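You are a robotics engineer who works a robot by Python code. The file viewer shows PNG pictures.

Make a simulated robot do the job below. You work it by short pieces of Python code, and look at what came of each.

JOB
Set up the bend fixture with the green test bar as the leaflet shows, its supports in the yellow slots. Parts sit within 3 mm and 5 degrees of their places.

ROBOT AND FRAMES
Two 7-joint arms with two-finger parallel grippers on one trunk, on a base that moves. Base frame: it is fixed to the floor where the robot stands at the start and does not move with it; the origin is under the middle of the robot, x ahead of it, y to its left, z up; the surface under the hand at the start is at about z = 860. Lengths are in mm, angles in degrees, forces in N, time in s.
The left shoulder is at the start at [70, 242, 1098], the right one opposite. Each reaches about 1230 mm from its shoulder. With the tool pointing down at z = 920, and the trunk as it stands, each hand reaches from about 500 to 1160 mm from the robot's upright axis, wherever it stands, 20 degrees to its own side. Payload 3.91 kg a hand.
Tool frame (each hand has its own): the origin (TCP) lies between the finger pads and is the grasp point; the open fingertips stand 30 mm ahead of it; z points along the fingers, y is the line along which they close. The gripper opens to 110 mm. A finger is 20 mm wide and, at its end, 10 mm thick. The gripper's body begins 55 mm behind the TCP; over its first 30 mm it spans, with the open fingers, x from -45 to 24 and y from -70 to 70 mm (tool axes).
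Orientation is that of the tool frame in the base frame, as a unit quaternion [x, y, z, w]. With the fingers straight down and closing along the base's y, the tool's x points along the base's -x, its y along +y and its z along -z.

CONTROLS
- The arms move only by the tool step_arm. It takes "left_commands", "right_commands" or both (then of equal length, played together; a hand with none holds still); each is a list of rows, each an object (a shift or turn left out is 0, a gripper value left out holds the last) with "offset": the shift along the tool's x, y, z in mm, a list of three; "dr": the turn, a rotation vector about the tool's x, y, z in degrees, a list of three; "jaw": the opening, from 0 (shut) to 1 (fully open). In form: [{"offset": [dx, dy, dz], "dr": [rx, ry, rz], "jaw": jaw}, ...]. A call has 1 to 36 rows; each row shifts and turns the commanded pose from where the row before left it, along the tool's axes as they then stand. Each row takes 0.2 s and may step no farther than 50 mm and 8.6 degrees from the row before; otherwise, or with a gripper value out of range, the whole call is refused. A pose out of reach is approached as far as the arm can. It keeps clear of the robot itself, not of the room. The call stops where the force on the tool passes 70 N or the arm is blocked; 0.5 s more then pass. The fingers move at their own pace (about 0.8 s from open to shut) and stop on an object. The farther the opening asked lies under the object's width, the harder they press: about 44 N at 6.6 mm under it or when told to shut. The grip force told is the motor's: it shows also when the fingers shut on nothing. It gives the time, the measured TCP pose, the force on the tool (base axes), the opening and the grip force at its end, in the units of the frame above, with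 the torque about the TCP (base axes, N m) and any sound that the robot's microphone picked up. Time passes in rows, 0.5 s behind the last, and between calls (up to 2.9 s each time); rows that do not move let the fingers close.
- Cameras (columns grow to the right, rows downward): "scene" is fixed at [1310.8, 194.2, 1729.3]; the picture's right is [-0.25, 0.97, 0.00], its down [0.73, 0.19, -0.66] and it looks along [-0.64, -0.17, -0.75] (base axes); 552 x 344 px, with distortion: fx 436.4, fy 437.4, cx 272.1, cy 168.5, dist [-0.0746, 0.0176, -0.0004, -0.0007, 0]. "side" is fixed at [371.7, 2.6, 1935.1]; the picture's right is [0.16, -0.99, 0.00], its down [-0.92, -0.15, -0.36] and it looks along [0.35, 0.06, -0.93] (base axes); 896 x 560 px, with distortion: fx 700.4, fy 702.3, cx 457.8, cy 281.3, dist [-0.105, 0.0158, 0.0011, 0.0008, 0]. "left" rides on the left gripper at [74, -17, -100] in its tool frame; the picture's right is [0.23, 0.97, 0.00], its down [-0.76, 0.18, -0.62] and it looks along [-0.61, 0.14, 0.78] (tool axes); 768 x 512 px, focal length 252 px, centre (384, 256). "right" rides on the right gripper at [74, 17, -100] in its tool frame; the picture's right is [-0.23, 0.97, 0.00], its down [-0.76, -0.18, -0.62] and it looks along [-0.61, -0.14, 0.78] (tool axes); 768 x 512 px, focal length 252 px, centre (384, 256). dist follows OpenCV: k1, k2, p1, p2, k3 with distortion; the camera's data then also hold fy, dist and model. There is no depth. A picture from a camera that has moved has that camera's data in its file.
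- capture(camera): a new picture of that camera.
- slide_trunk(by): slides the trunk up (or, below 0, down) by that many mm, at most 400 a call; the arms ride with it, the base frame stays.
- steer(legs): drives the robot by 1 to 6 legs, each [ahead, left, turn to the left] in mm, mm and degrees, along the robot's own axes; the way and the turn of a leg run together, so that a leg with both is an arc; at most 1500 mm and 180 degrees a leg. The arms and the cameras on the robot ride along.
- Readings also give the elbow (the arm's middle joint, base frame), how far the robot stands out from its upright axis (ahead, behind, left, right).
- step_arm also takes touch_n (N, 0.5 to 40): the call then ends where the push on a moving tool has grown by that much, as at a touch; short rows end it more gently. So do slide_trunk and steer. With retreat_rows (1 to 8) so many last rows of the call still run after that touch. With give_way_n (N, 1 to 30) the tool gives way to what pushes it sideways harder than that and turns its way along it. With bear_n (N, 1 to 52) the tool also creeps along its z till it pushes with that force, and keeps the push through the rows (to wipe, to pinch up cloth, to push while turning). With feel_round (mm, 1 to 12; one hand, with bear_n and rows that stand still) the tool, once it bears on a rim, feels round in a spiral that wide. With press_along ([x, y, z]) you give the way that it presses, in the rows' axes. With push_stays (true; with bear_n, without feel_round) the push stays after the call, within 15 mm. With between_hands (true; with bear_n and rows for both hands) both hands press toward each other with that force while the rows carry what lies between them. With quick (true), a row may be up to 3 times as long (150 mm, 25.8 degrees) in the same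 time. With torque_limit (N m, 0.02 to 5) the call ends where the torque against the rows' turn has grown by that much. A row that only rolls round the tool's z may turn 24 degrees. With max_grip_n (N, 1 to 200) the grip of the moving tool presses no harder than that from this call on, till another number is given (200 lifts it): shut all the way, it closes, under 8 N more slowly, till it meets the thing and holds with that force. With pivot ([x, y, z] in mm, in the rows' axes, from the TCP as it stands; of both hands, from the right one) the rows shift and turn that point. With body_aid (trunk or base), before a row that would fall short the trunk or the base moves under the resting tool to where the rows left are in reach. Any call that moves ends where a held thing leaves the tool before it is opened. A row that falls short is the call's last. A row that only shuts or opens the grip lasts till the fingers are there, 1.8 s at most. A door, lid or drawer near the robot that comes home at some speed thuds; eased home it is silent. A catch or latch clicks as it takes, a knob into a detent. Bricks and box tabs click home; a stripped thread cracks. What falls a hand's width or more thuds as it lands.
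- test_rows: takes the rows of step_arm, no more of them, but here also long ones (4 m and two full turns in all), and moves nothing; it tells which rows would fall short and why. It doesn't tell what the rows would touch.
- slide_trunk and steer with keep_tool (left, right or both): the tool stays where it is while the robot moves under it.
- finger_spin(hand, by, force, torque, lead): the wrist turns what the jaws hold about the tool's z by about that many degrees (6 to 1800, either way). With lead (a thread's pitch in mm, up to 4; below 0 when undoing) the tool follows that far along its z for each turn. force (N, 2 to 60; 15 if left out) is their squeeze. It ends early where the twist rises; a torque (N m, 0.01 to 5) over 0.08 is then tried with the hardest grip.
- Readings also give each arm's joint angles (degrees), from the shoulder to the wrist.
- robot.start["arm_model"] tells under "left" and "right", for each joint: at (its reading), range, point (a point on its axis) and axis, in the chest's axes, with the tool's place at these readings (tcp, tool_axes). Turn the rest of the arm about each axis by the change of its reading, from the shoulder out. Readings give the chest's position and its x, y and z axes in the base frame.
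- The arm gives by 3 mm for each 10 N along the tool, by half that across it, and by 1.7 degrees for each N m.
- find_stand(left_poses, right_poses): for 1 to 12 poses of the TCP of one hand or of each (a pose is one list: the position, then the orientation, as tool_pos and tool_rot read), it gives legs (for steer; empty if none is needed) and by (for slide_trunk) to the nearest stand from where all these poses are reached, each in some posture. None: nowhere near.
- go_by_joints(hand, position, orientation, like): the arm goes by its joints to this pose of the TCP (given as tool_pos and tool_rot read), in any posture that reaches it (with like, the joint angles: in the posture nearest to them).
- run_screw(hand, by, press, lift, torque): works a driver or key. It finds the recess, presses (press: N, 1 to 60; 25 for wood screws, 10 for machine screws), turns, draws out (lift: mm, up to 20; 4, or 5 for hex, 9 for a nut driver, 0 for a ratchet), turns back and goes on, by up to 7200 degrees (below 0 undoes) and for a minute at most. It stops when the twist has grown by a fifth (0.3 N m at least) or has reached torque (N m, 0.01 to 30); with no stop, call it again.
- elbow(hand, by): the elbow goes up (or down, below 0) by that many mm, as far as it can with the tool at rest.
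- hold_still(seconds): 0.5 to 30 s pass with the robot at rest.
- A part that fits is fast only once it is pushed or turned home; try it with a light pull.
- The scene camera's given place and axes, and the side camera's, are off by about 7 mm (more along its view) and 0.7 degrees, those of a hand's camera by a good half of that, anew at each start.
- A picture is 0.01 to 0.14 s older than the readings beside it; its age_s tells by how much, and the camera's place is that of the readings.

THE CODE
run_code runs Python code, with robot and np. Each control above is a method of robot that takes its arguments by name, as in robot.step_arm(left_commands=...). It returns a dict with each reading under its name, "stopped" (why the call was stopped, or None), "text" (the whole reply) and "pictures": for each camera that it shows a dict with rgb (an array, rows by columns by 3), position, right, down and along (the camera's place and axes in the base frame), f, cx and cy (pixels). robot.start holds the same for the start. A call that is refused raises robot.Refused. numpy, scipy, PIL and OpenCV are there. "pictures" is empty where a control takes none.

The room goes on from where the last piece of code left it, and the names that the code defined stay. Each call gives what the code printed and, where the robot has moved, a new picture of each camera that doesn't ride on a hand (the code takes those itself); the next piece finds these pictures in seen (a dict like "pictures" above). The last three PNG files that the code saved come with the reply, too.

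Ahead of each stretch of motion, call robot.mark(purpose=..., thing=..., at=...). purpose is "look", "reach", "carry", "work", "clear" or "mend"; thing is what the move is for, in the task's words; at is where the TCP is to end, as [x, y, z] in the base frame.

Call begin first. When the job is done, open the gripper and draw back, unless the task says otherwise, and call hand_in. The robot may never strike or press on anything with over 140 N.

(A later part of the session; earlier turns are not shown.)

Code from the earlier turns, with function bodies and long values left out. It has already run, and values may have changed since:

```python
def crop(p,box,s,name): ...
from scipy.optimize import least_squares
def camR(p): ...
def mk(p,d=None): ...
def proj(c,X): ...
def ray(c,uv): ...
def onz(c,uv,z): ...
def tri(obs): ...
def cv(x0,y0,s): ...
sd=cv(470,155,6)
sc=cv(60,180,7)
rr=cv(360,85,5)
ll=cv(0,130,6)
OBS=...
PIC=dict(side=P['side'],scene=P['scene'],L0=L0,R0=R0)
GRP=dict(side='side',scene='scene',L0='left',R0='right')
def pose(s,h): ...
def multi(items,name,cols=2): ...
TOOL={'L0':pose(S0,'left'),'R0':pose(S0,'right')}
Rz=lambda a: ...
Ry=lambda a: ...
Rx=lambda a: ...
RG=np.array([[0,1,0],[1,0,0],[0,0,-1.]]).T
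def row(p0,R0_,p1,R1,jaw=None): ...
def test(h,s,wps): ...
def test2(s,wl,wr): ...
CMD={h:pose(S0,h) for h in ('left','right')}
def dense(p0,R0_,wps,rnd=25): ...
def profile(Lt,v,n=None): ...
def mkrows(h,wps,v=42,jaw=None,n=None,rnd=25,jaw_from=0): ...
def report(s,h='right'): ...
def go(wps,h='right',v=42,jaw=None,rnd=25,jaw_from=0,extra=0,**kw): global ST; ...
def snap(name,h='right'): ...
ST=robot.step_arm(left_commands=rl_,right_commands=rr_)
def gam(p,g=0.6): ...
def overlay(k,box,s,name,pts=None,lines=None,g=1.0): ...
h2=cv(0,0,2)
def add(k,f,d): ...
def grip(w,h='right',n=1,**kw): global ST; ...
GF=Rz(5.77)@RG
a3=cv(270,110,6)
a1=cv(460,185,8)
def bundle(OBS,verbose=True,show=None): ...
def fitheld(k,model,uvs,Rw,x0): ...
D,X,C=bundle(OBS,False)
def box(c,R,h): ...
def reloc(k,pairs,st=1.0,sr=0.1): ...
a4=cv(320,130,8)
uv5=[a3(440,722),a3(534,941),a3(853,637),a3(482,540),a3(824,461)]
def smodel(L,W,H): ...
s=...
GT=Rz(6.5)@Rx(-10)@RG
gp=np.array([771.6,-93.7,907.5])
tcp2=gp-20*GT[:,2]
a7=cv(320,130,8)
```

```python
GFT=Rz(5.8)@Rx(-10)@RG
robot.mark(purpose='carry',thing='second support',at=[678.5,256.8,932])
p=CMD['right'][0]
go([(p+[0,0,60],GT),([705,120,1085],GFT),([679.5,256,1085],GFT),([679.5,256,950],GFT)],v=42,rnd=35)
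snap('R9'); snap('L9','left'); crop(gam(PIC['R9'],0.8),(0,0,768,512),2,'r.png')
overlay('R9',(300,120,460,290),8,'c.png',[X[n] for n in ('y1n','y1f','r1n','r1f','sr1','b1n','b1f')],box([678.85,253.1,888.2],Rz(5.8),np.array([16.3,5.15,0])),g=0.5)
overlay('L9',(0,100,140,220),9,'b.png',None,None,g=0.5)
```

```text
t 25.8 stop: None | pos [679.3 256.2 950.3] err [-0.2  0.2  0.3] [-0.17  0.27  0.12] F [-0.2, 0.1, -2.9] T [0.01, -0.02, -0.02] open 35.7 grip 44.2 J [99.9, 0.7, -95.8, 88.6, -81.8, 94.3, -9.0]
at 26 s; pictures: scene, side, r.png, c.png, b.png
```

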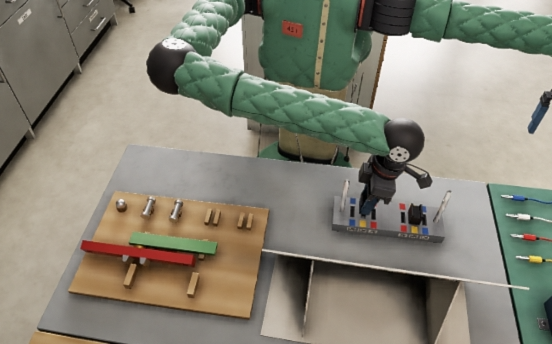

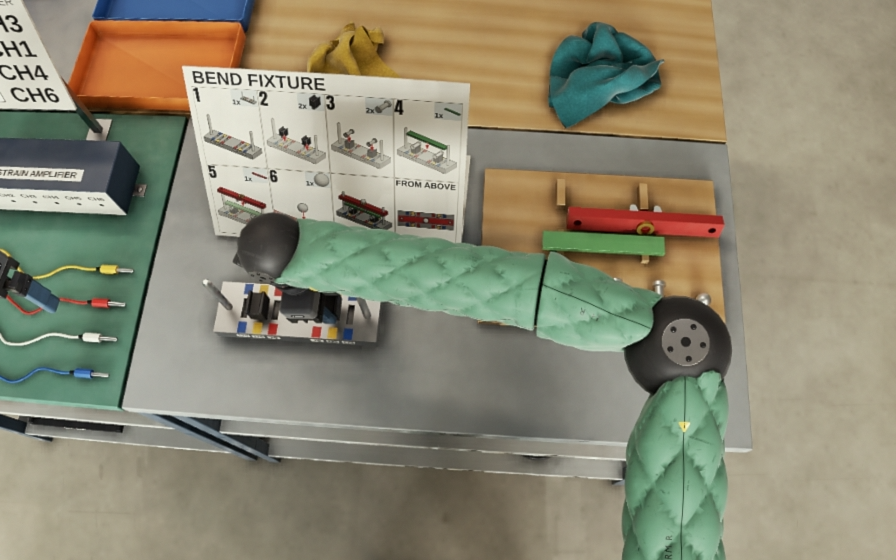

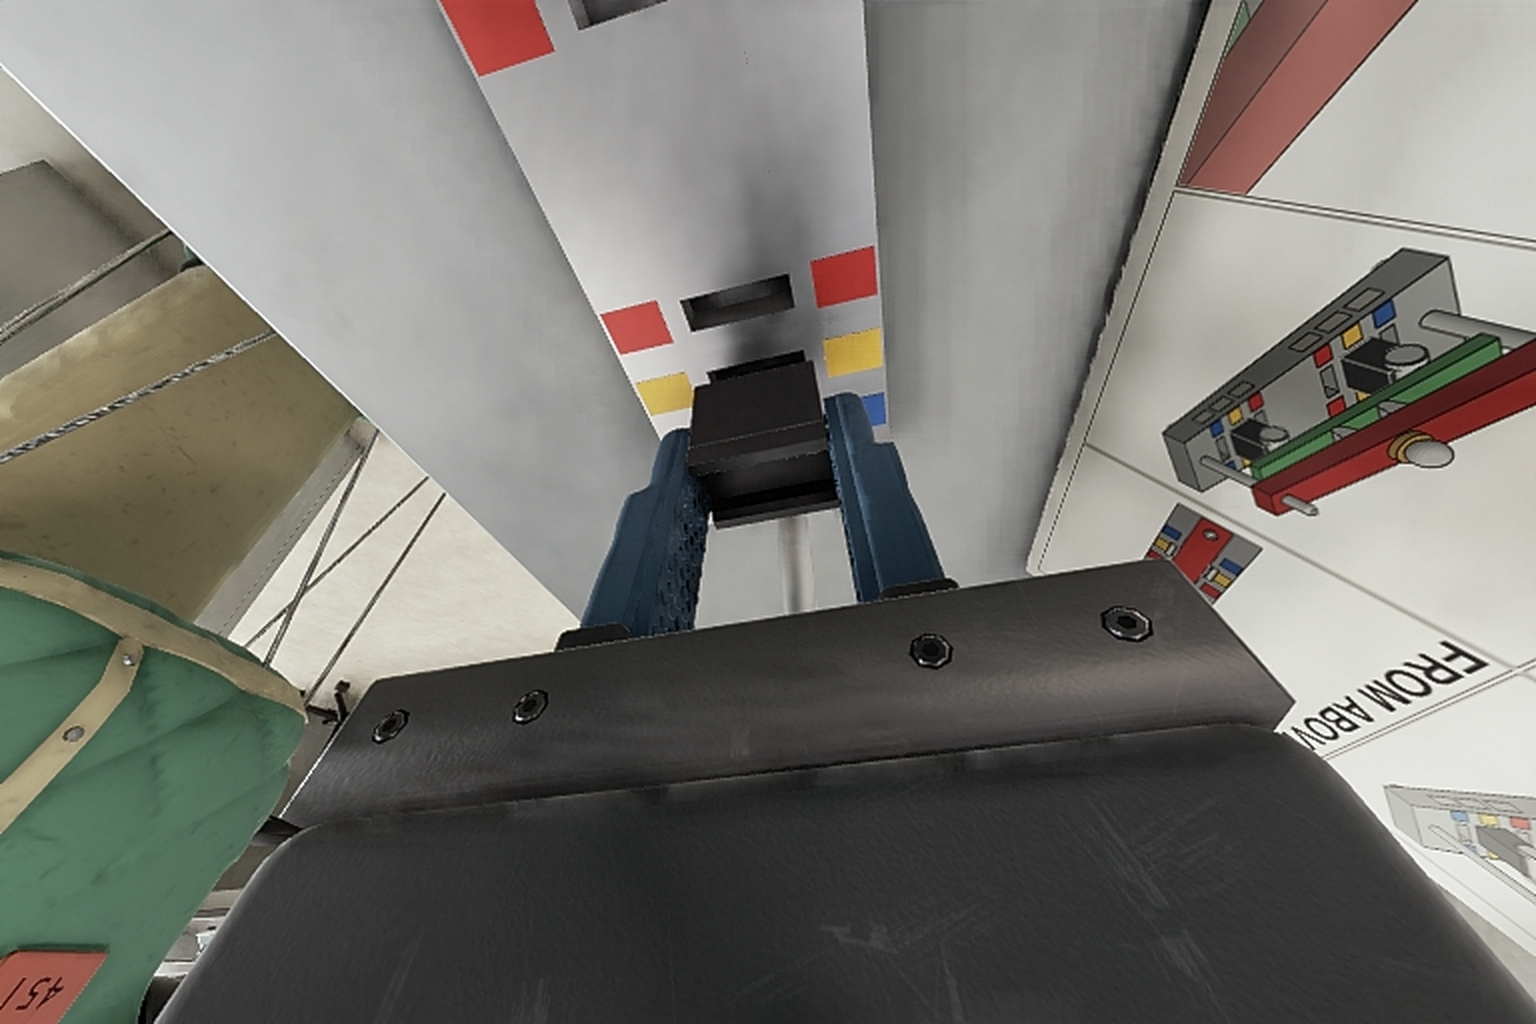

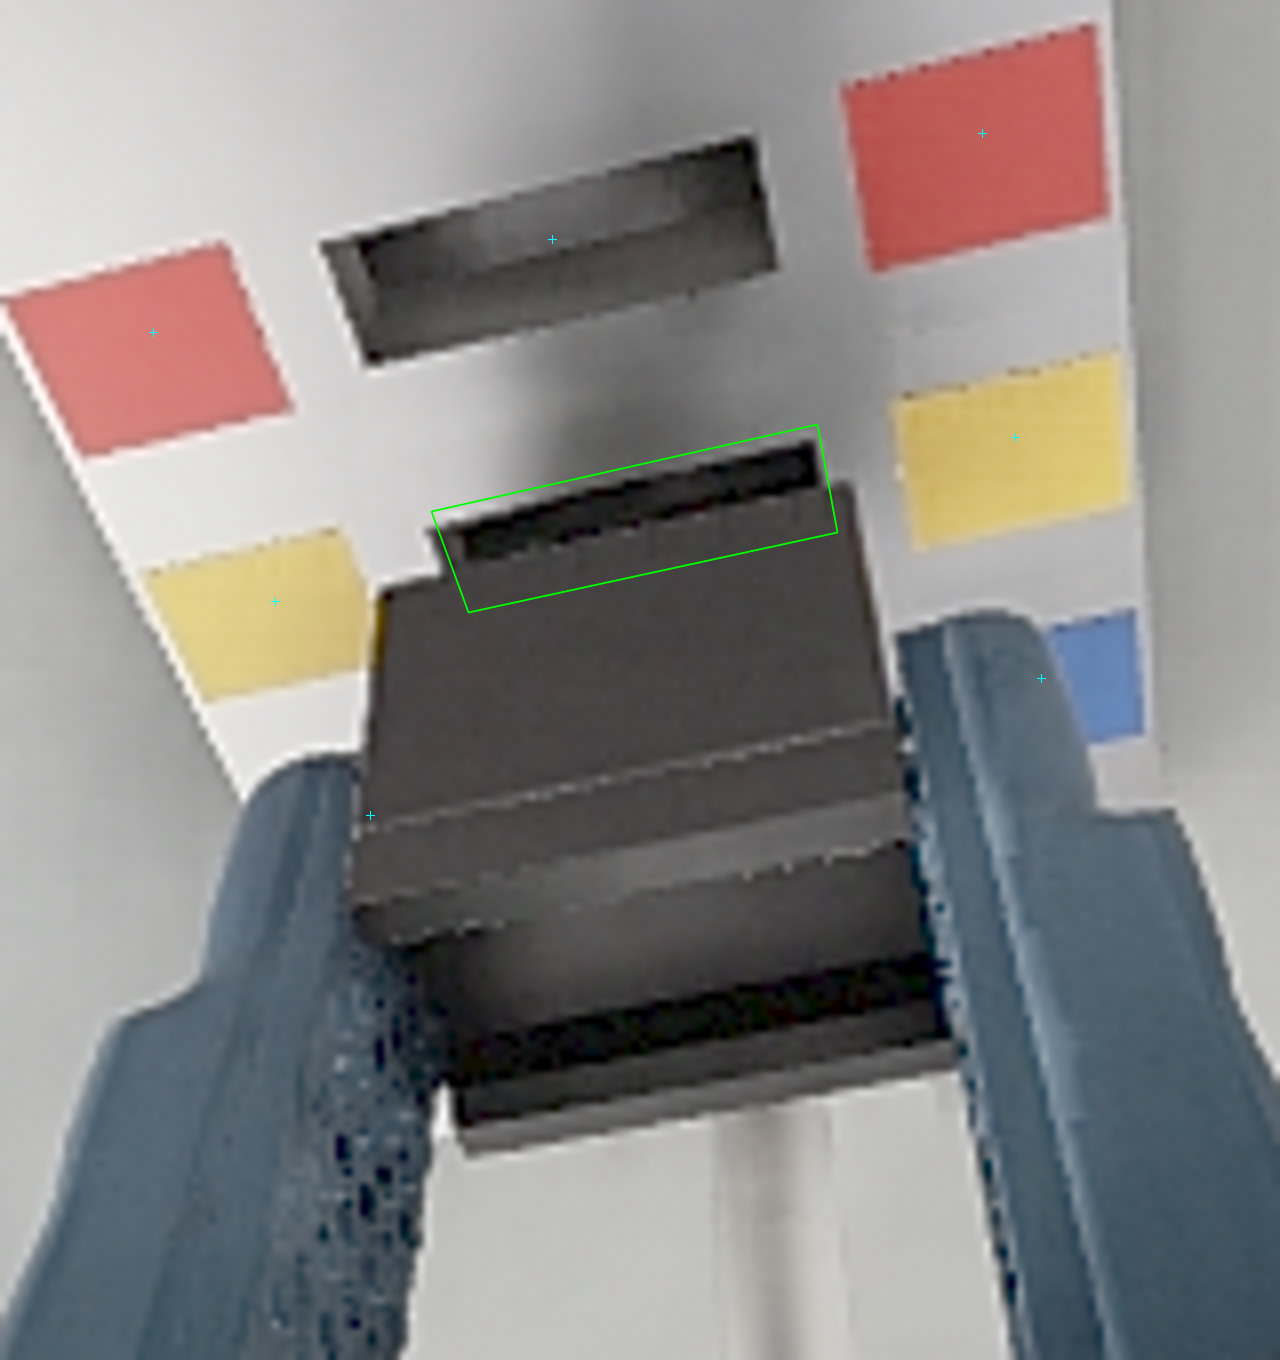

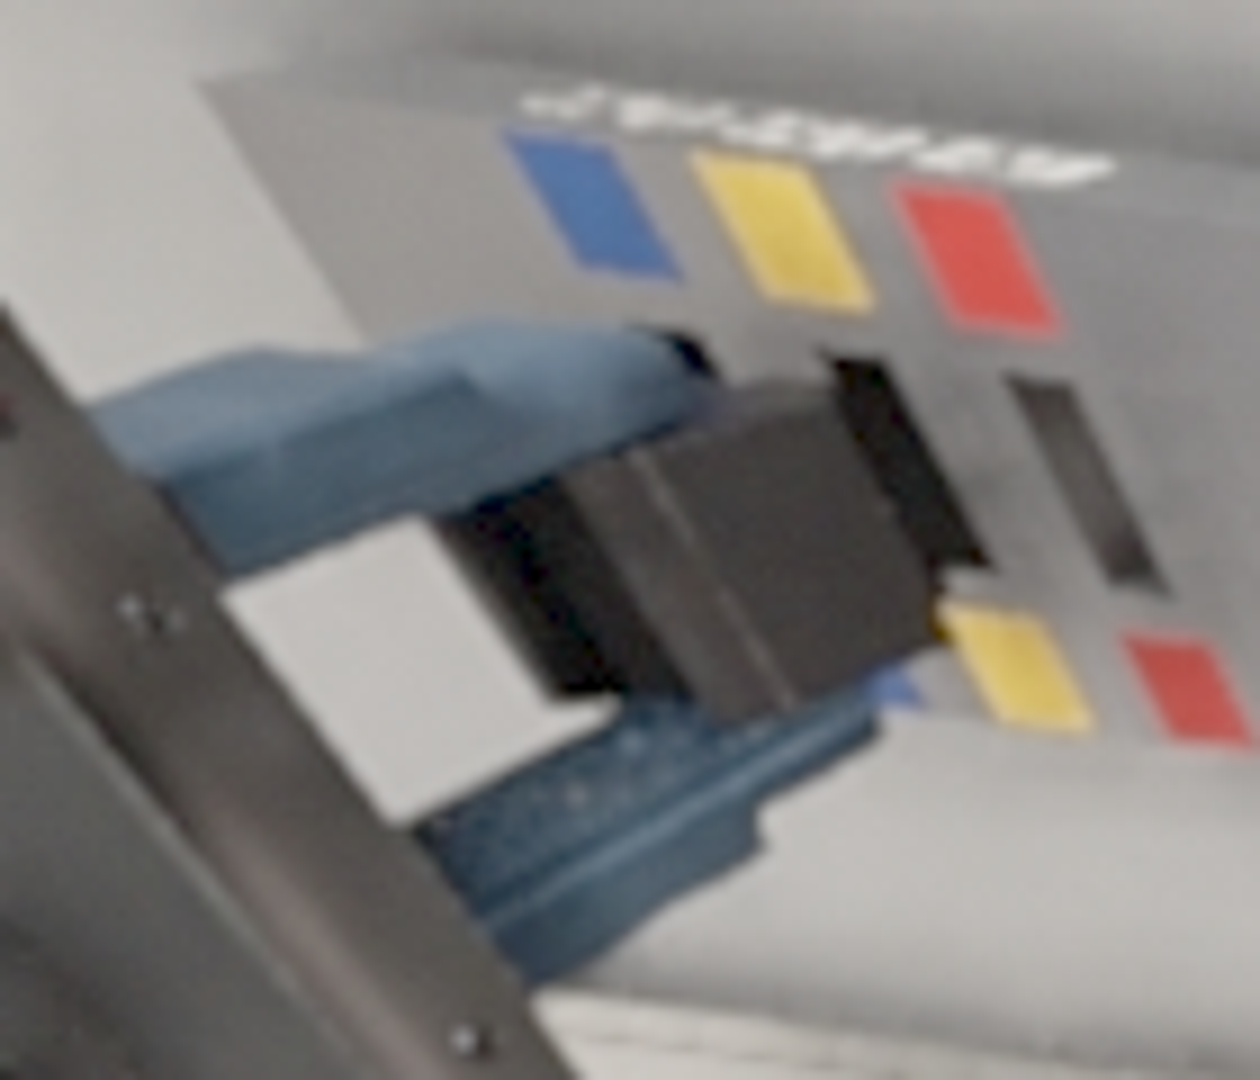

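```python
a9=cv(300,120,8)
def diag(f,q):
    q=[np.r_[f(*u),1] for u in q]; x=np.cross(np.cross(q[0],q[2]),np.cross(q[1],q[3])); return x[:2]/x[2]
o9={'r1n':diag(a9,[(4,298),(226,239),(296,411),(84,461)]),'r1f':diag(a9,[(839,87),(1097,21),(1111,214),(873,273)]),'y1f':diag(a9,[(892,402),(1121,350),(1134,504),(917,552)])}
reloc('R9',list(o9.items()))
print([onz(C['R9'],a9(*uv),888.2) for uv in((426,529),(816,438))],np.mean([onz(C['R9'],a9(*uv),888.2) for uv in((318,242),(756,132),(779,268),(367,369))],0))
x=fitheld('R9',smodel(35.37,25.66,34.48),[a9(349,908),a9(466,1160),a9(902,792),a9(378,591),a9(852,480)],Rz(5.85),[679,253,940])
print(np.array(ST['right_tool_pos'])+[0.3,-3.7,-9.8])
```

```text
reloc R9 [ 0.21  0.92 -0.99] [ 0.04 -0.02  0.04] res 0.3787999014233492
[array([661.73, 256.68, 888.2 ]), array([694.57, 260.3 , 888.2 ])] [676.05 278.31 888.2 ]
fit [679.65 253.62 941.95  -0.17   0.08   0.12] res [-0.35 -0.08  0.39 -0.14  0.27  0.36  0.06 -0.42 -0.37  0.21]
[679.6 252.5 940.5]
at 26 s; pictures: none, as the robot has not moved
```

```python
go([([678.8,256,946.5],GFT),([678.8,256,927.5],GFT)],v=3,rnd=1,touch_n=7)
snap('R10'); overlay('R10',(300,120,460,290),8,'c.png',None,None,g=0.5)
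```

```text
t 28.3 stop: stopped in row 10 (right hand): the force on the tool changed by as much as was asked; the commanded pose now lies on the row's line, as far along as the tool got | pos [678.5 256.3 933.4] err [-0.3  0.3  5.9] [-0.08  0.19  0.12] F [0.7, 0.4, -0.7] T [0.02, -0.01, -0.02] open 35.7 grip 44.5 J [98.8, 0.6, -96.6, 88.8, -82.8, 93.3, -8.7]
at 28 s; pictures: scene, side, c.png
```

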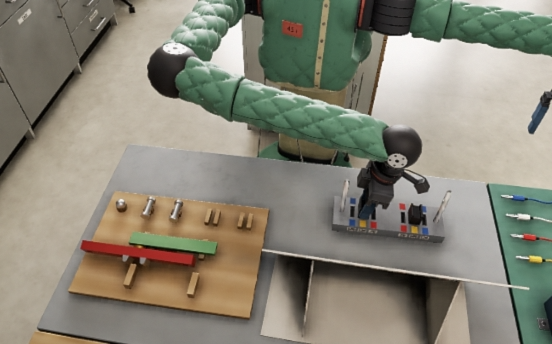

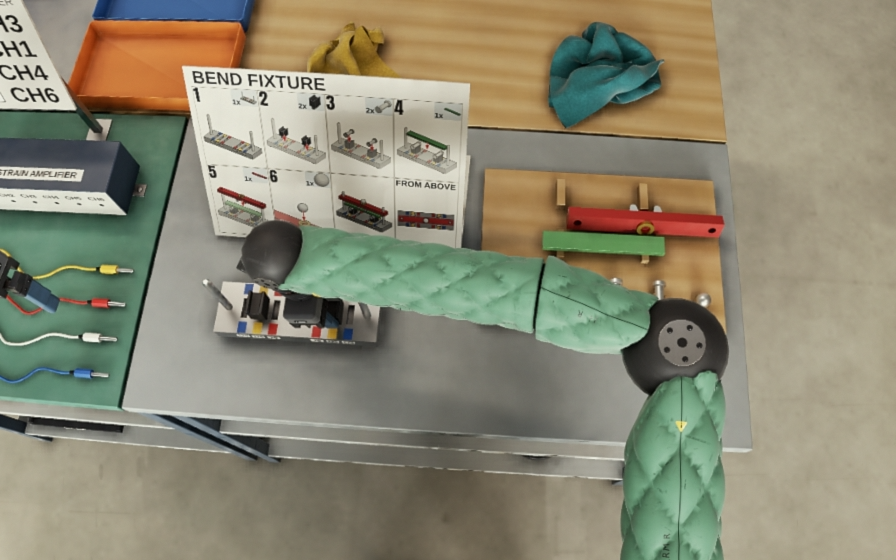

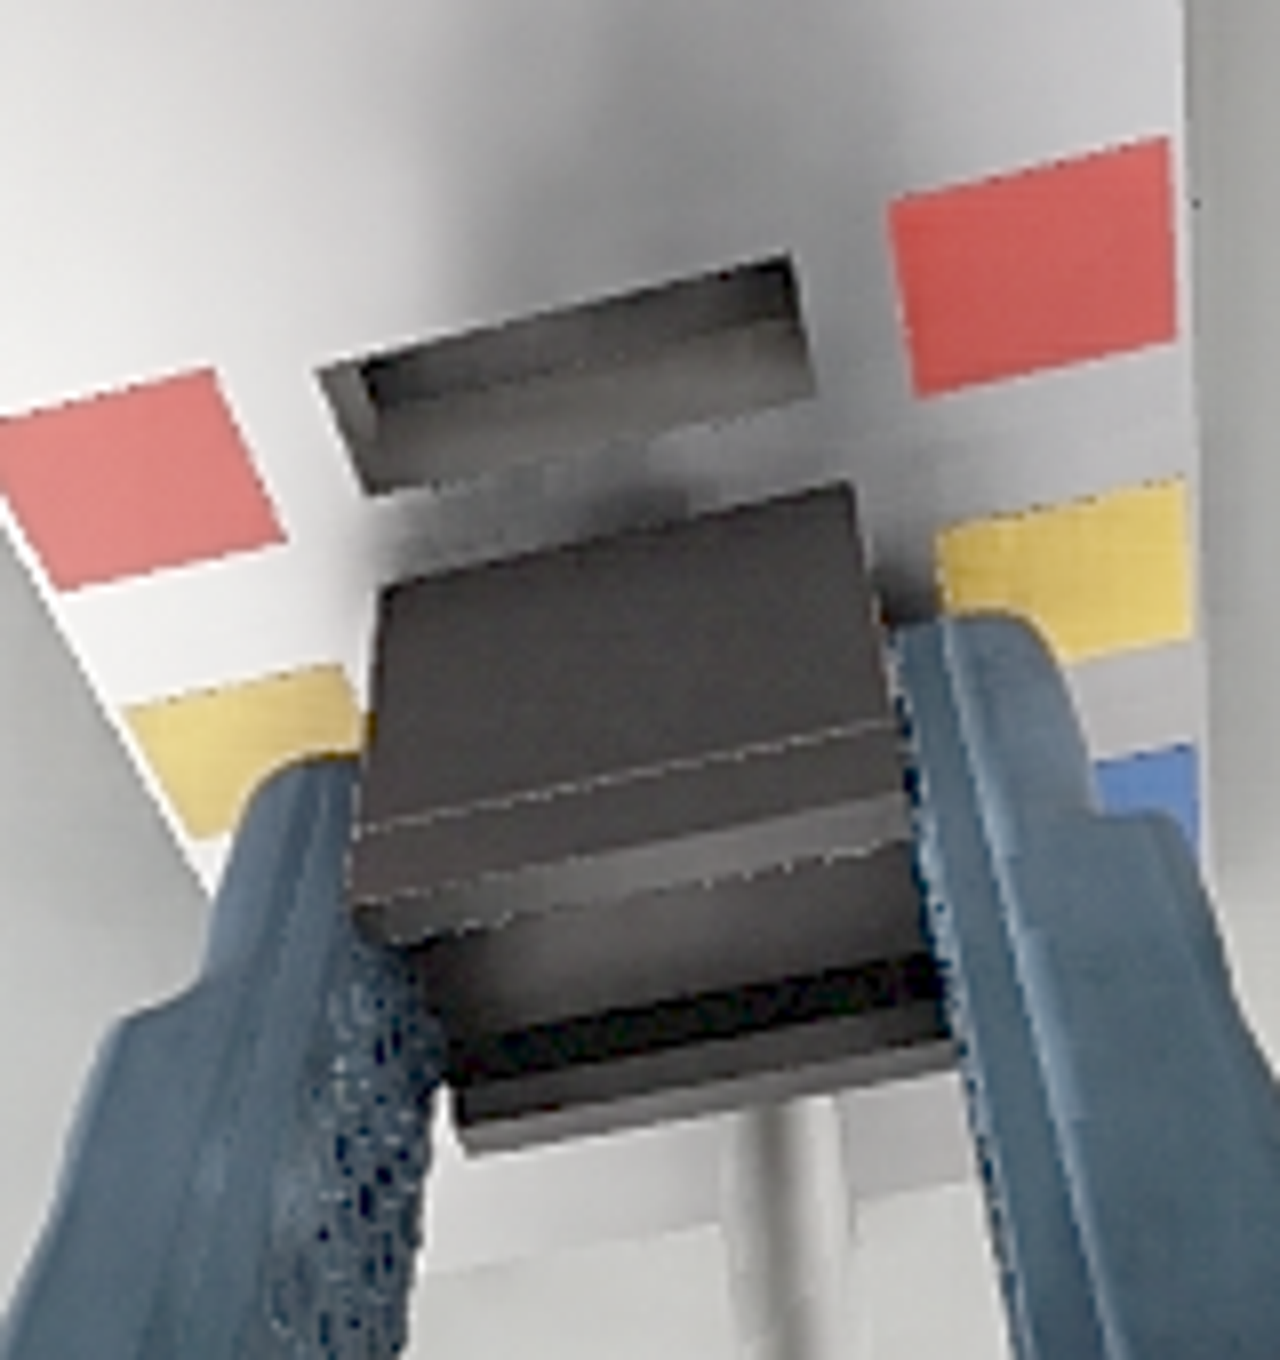

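```python
reloc('R10',[('r1f',diag(a9,[(886,203),(1169,135),(1177,341),(917,399)])),('sr1',diag(a9,[(314,372),(792,252),(817,394),(368,498)]))])
print(onz(C['R10'],a9(852,480),888.2),np.array([678.7,253.2,888.2])+Rz(5.8)@[17.7,12.8,0])
b7=cv(460,70,6)
add('R7',b7,dict(gNL=(208,190),gFL=(523,107),rTopL=(715,538),rBotL=(881,470),holeL=(562,605),rLowL=(492,435),rLBL=(638,370),ring=(355,1188),wFL=(980,220),wFR=(930,351),gbL=(177,158)))
add('R8',b7,dict(gNL=(407,372),gFL=(819,272),rTopL=(1027,793),rBotL=(1229,704),holeL=(790,835),rLowL=(708,622),rLBL=(885,551),wFL=(1360,402),wFR=(1268,549),gbL=(358,322)))
add('R1',a1,dict(rLowL=(474,388),rLBL=(613,335),wFL=(893,248),wFR=(870,345),gbL=(136,185)))
for n,uv in o9.items(): OBS[n]['R9']=uv
D,X,C=bundle(OBS,show='R7')
print(X['ball'],X['gFR'],X['gNR'],X['holeR'],X['rTopR'],X['rBotR'],X['rLowR'])
r1n=tri([(C['R7'],a7(474,985)),(C['side'],sd(881,922)),(C['scene'],sc(830,160)),(C['L0'],ll(445,250))])
r1f=tri([(C['R7'],a7(846,916)),(C['side'],sd(877,757)),(C['scene'],sc(792,266)),(C['L0'],ll(555,425))])
r2n=tri([(C['R7'],h2(785,579)),(C['side'],sd(1146,940)),(C['scene'],sc(641,135)),(C['L0'],ll(128,208)),(C['R0'],rr(378,505))])
r2f=tri([(C['R7'],h2(863,567)),(C['side'],sd(1135,769)),(C['scene'],sc(594,243)),(C['L0'],ll(261,393)),(C['R0'],rr(409,630))])
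print(r1n,r1f,r2n,r2f)
RO1=(r1n[0]+r1f[0])/2; RO2=(r2n[0]+r2f[0])/2; print(RO1,RO2)
def circ(c,u,v,r): t=np.linspace(0,2*np.pi,40); return [np.array(c)+r*(np.cos(a)*np.array(u)+np.sin(a)*np.array(v)) for a in t]
def roller(c,yaw,L=52,Li=40,rf=10,r=7):
    R=Rz(yaw); return [circ(c+R[:,0]*s,R[:,1],R[:,2],q) for s,q in((-L/2,rf),(-Li/2,rf),(Li/2,rf),(L/2,rf),(0,r))]
overlay('R7',(360,220,450,310),14,'a.png',None,roller(RO1,6.3)+roller(RO2,6.3))
overlay('side',(595,265,685,325),16,'b.png',None,roller(RO1,6.3)+roller(RO2,6.3))
```

```text
reloc R10 [-0.71  0.13 -0.19] [ 0.   -0.01 -0.02] res 0.15594395319990895
[695.05 267.69 888.2 ] [695.02 267.72 888.2 ]
{'side': array([ 1.95,  2.51,  1.01, -0.07, -0.4 , -0.31]), 'scene': array([ -1.47,   2.76, -11.74,   0.06,   0.05,   0.32]), 'left': array([ 1.91,  0.22,  7.9 ,  0.22,  0.1 , -0.25]), 'right': array([ 0.08, -1.84,  0.69, -0.23, -0.04,  0.24])}
{'L0': array([-0.32, -0.  , -0.08,  0.05,  0.01,  0.06]), 'R0': array([-0.25,  0.14, -0.23,  0.02, -0.01, -0.  ]), 'R1': array([-0.16, -0.53,  0.27,  0.01,  0.01, -0.03]), 'L1': array([-0.46,  0.29, -0.12, -0.03, -0.08, -0.04]), 'R2': array([ 0.1 , -0.19, -0.38,  0.02,  0.01, -0.01]), 'R3': array([-0.55,  0.01, -0.05,  0.02, -0.09,  0.03]), 'L3': array([-0.17,  0.14,  0.04, -0.02,  0.  , -0.04]), 'R7': array([ 0.26, -0.51, -0.22, -0.03,  0.04, -0.  ]), 'R8': array([-0.22,  0.54,  0.26, -0.03, -0.02,  0.03]), 'R9': array([ 0.  , -0.68, -0.13,  0.04, -0.01,  0.01])}
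gFL [871.98 -52.33 892.93] {'side': 0.4, 'scene': 0.6, 'R0': 0.1, 'R1': 0.5, 'R2': 0.4, 'R7': 0.2, 'R8': 0.1}
gNL [842.86 -55.81 892.84] {'side': 0.3, 'scene': 0.5, 'R0': 0.4, 'R1': 0.3, 'R2': 0.5, 'R7': 0.3, 'R8': 0.1}
ring [ 900.34 -218.27  899.18] {'side': 0.4, 'R0': 0.6, 'L0': 1.3, 'R7': 1.0}
rTopL [896.39 -89.84 912.03] {'side': 0.8, 'scene': 0.5, 'R1': 0.1, 'R7': 0.3, 'R8': 0.1}
rBotL [916.09 -88.24 905.57] {'side': 0.5, 'scene': 0.1, 'R1': 0.1, 'R7': 0.2, 'R8': 0.3}
s2NL [751.99 -82.89 918.37] {'side': 0.6, 'scene': 0.5, 'R0': 0.3, 'L0': 0.7, 'R1': 0.4, 'R7': 0.2}
s2NR [ 754.85 -108.35  918.32] {'side': 0.3, 'scene': 0.5, 'R0': 0.6, 'L0': 0.6, 'R1': 0.3, 'R7': 0.2}
s2FR [ 790.34 -104.34  918.41] {'side': 0.4, 'scene': 0.3, 'R0': 0.5, 'L0': 0.6, 'R1': 0.2, 'R7': 0.3}
s2FL [787.53 -78.76 918.4 ] {'side': 0.4, 'scene': 0.8, 'R0': 0.5, 'L0': 0.4, 'R1': 0.2, 'R7': 0.3}
holeL [ 894.25 -106.56  896.05] {'R1': 0.0, 'side': 0.2, 'R7': 0.2, 'R8': 0.1}
rLowL [889.51 -92.95 878.32] {'R7': 0.4, 'R8': 0.3, 'R1': 0.2}
rLBL [906.77 -89.22 875.01] {'R7': 0.1, 'R8': 0.1, 'R1': 0.1}
wFL [925.81 -70.4  890.07] {'R7': 0.3, 'R8': 0.1, 'R1': 0.2}
wFR [927.72 -83.7  890.24] {'R7': 0.5, 'R8': 0.2, 'R1': 0.3}
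gbL [842.66 -55.66 883.56] {'R7': 0.4, 'R8': 0.0, 'R1': 0.5}
[ 796.11 -322.06  887.19] [ 893.61 -251.76  892.91] [ 864.74 -253.23  892.82] [ 917.35 -329.07  896.63] [ 924.43 -344.58  911.09] [ 942.79 -342.99  905.74] [ 914.71 -345.66  881.07]
(array([ 757.88, -184.2 ,  887.62]), np.float64(0.9758735406496157)) (array([ 804.23, -179.41,  887.56]), np.float64(0.915998852496557)) (array([ 765.12, -254.35,  886.34]), np.float64(1.0867116056623445)) (array([ 812.09, -248.98,  887.39]), np.float64(1.3616756893651996))
[ 781.05 -181.81  887.59] [ 788.61 -251.67  886.86]
at 28 s; pictures: a.png, b.png
```

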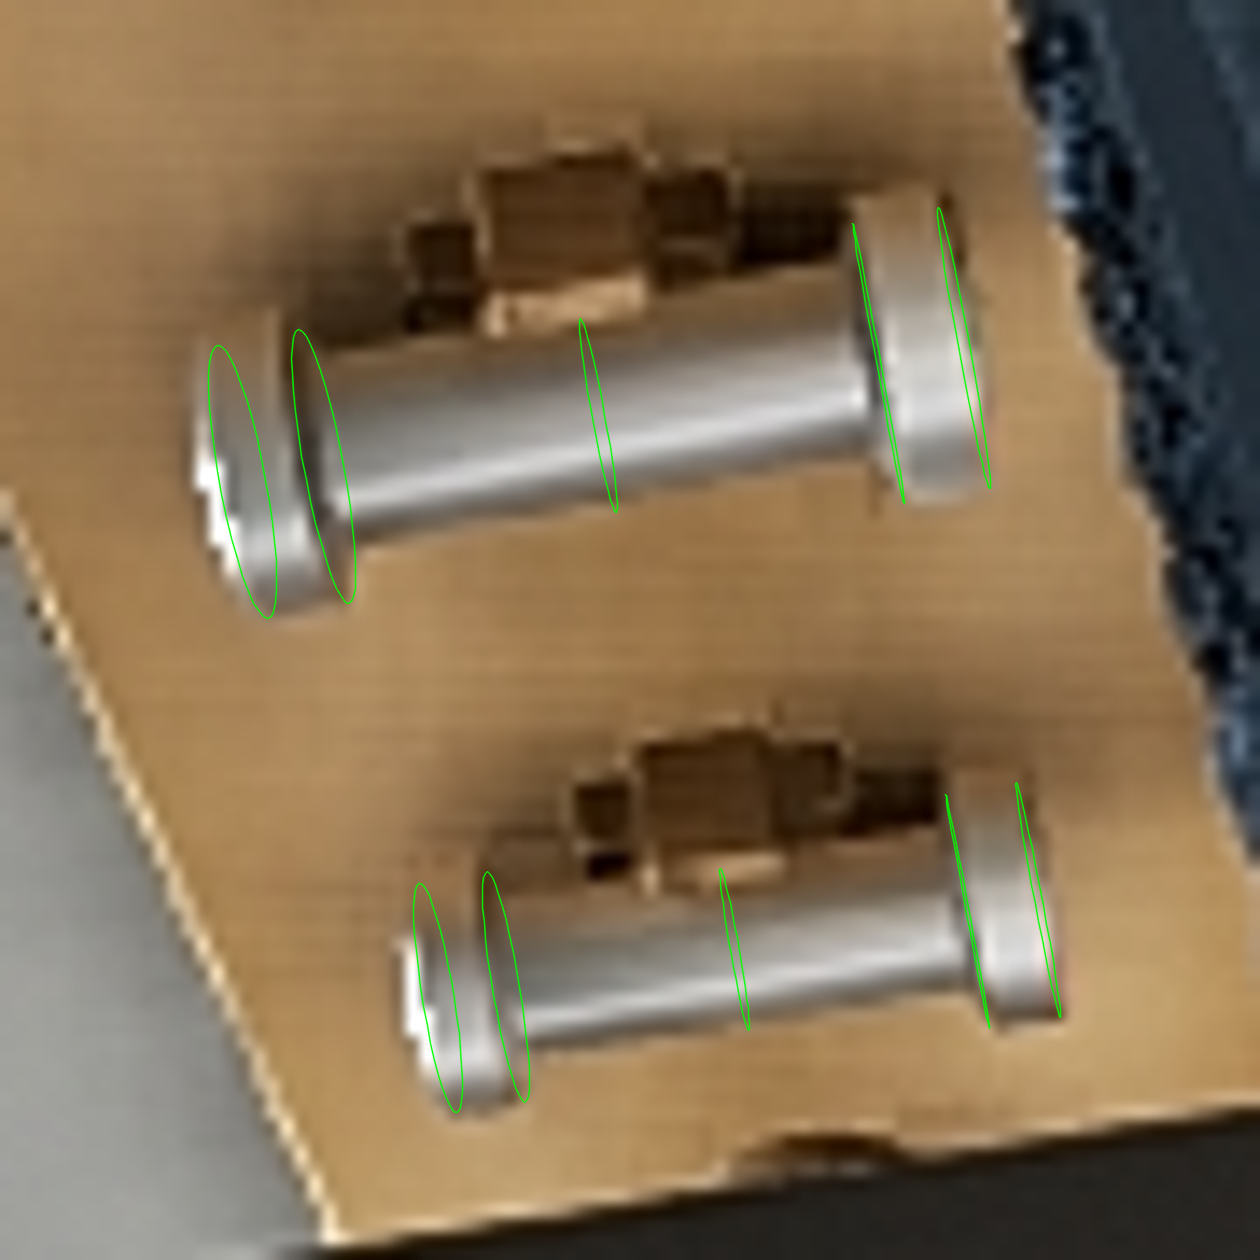

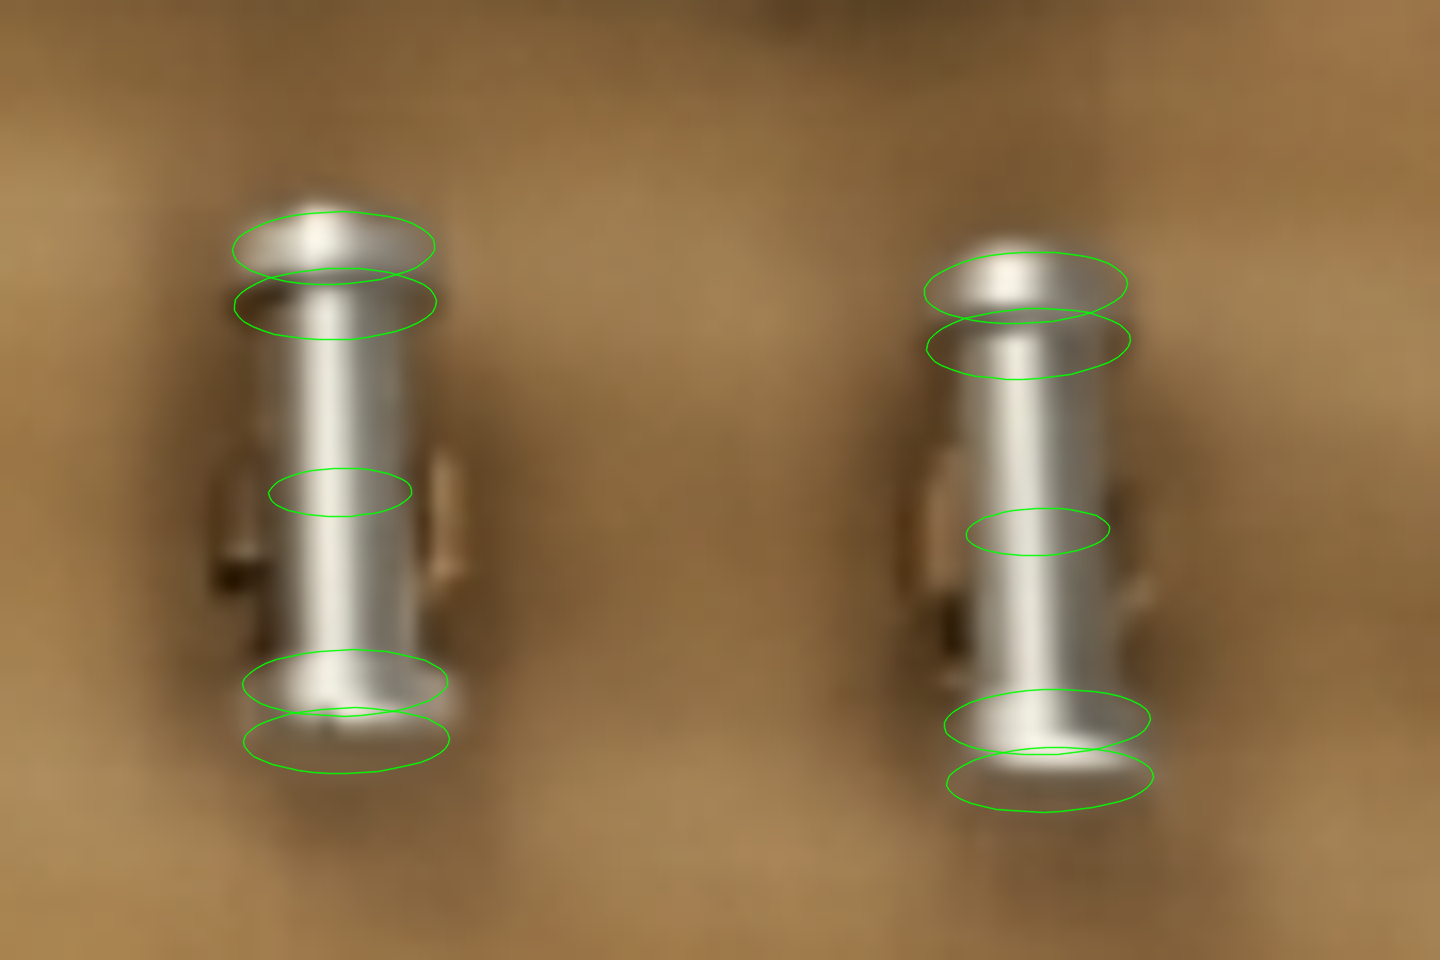

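```python
CMD['right']=(np.array([678.8,256,933.2]),GFT)
robot.mark(purpose='clear',thing='second support',at=[679,256,1060])
grip(58)
GT=Rz(6.3)@Rx(-10)@RG
RO1=np.array([780.8,-181.6,887.3]); RO2=np.array([788.4,-251.4,887.3])
tcp=RO1-21*GT[:,2]; print(tcp)
robot.mark(purpose='reach',thing='first roller',at=tcp.tolist())
go([([678.8,257,1070],GFT),([700,130,1065],GT),(tcp+[0,0,100],GT),(tcp+[0,0,40],GT)],v=44,rnd=35,jaw=72,jaw_from=60)
snap('R11'); crop(gam(PIC['R11'],0.8),(0,0,768,512),2,'r.png')
overlay('R11',(300,130,460,290),8,'c.png',None,roller(RO1,6.3,53,40,11)+roller(RO2,6.3,53,40,11),g=0.8)
```

```text
t 29.1 stop: None | pos [676.3 257.5 933.2] err [-2.5  1.5  0. ] [-0.06 -0.29  0.17] F [0.1, 0.7, -0.3] T [0.02, 0.0, -0.01] open 58.1 grip 0.0 J [98.9, 0.6, -96.7, 89.1, -83.2, 93.1, -8.4]
[ 780.4  -177.98  907.98]
t 33.3 stop: None | pos [ 778.  -177.3  947.3] err [-2.4   0.68 -0.68] [ 0.09 -0.1  -0.1 ] F [0.0, -1.3, -0.5] T [0.02, 0.02, 0.0] open 71.7 grip 0.0 J [99.4, 41.0, -97.5, 103.4, -89.5, 94.8, -34.5]
at 33 s; pictures: scene, side, r.png, c.png
```

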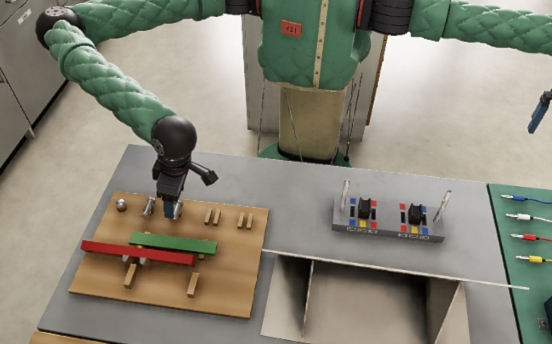

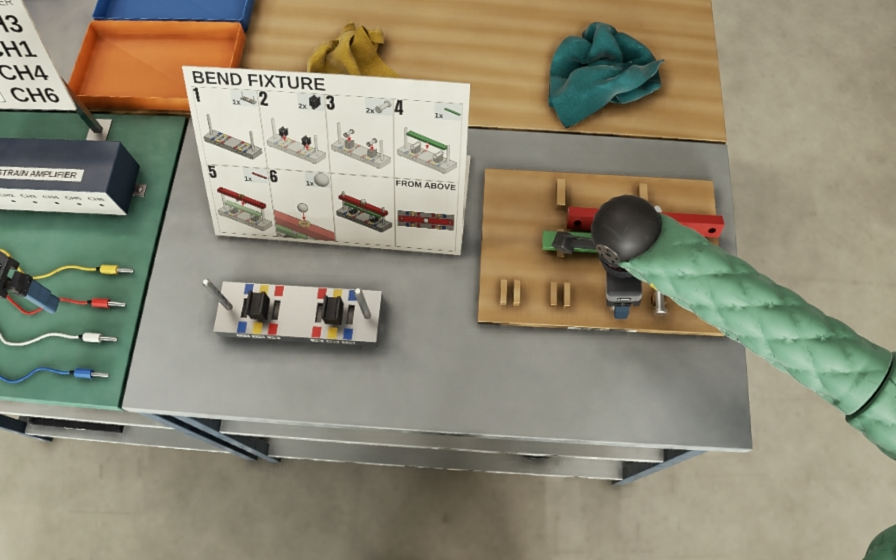

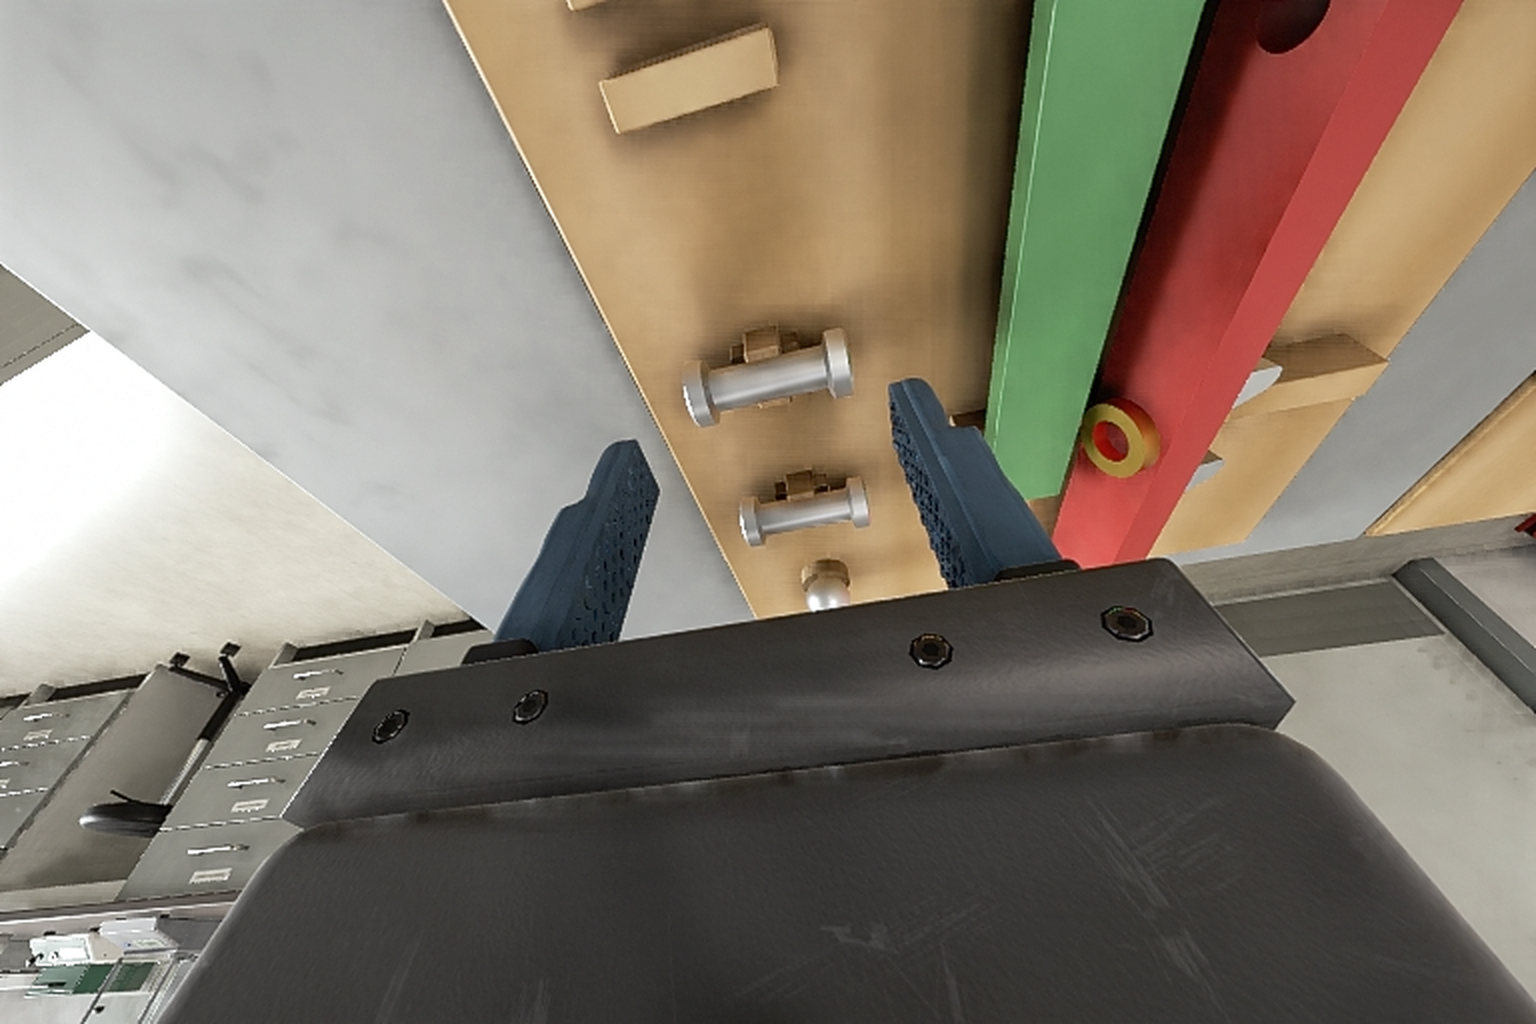

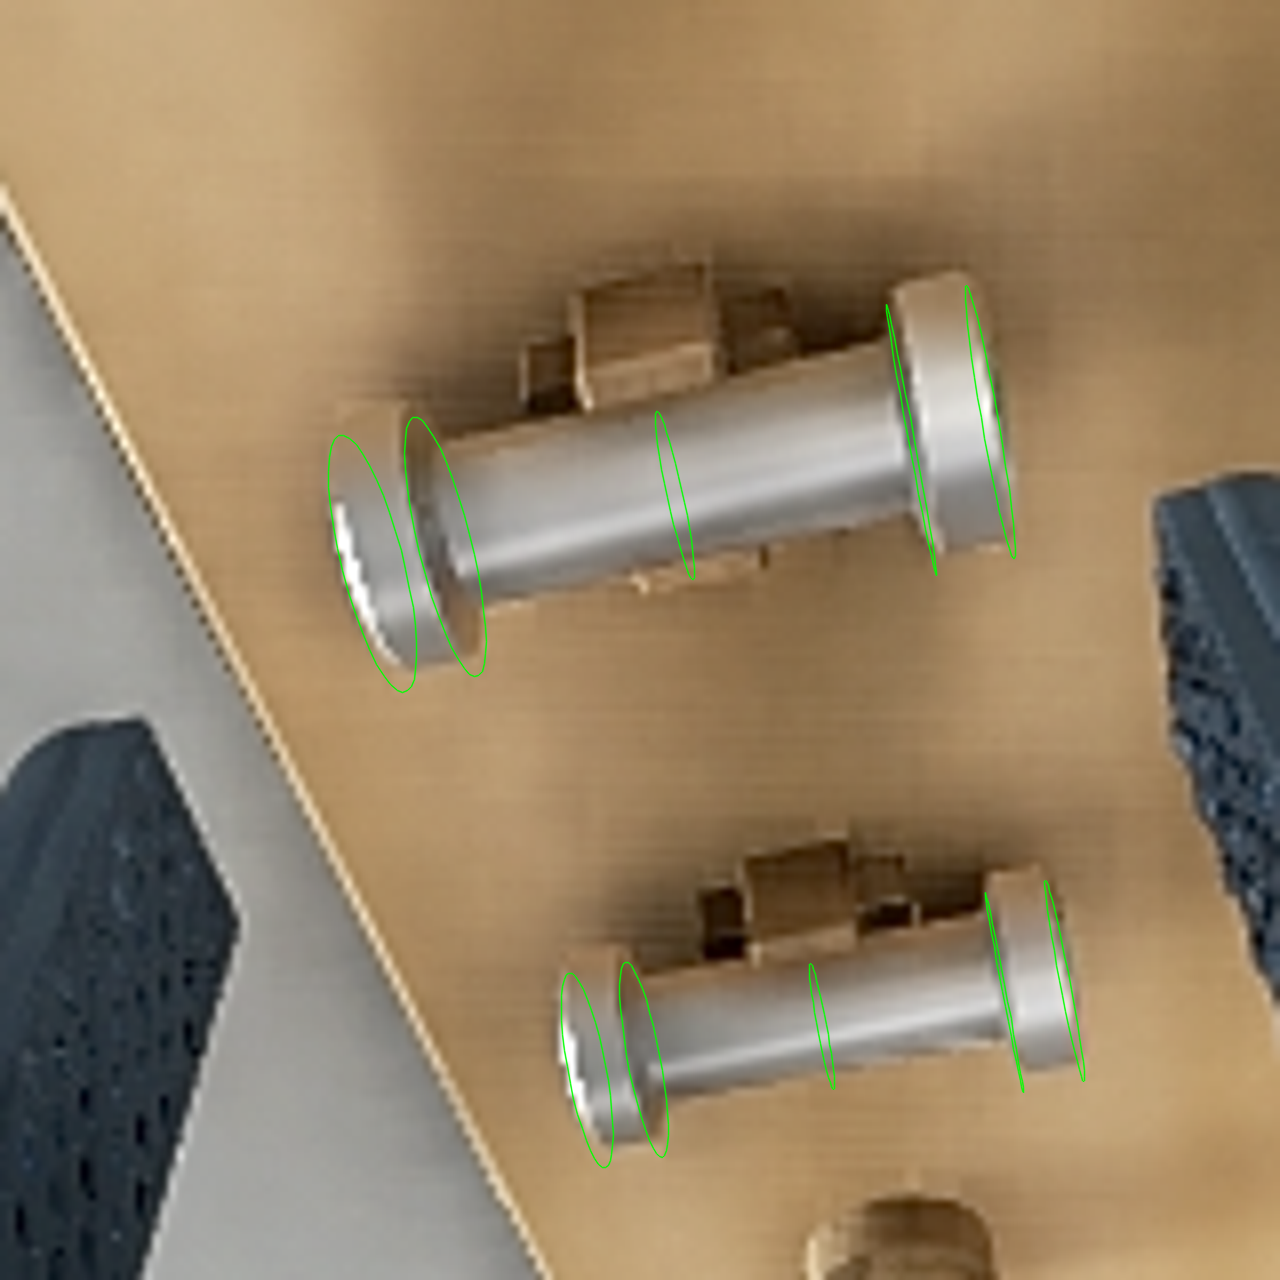

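```python
CAMT={'right':np.array([73.9,17.2,-99.7]),'left':np.array([73.9,-17.2,-99.7])}
def best(k):
    p,R=TOOL[k]; q=np.array(PIC[k]['position'])-R@CAMT[GRP[k]]; print('tool',p,'by cam',q); return (p+q)/2
def rebase(k,h='right'): CMD[h]=(best(k),CMD[h][1])
rebase('R11')
go([(tcp+[0,0.8,0.5],GT)],v=16)
grip(0)
snap('R12'); best('R12')
overlay('R12',(300,130,460,290),8,'c.png',None,roller(RO1,6.3,53,40,11)+roller(RO2,6.3,53,40,11),g=0.8)
overlay('R11',(500,130,720,300),7,'a.png',[X['ring']],None,g=0.8)
overlay('R12',(520,130,768,300),6,'b.png',[X['ring']],None,g=0.8)
```

```text
tool [ 778.  -177.3  947.3] by cam [ 778.88 -175.59  947.79]
t 34.7 stop: None | pos [ 781.3 -179.   907.6] err [ 0.9  -1.82 -0.88] [ 0.   -0.03 -0.11] F [-1.0, -0.5, 0.1] T [0.02, 0.0, 0.01] open 71.7 grip 0.1 J [96.8, 41.0, -98.5, 103.3, -91.9, 92.7, -34.3]
t 35.8 stop: None | pos [ 781.1 -178.2  906.6] err [ 0.7  -1.02 -1.88] [-0.01  0.13 -0.12] F [0.2, -0.6, 0.8] T [-0.05, -0.01, -0.02] open 52.7 grip 44.2 J [96.8, 40.8, -98.6, 103.1, -91.9, 92.9, -34.3]
tool [ 781.1 -178.2  906.6] by cam [ 781.09 -177.83  907.67]
at 36 s; pictures: scene, side, c.png, a.png, b.png
```

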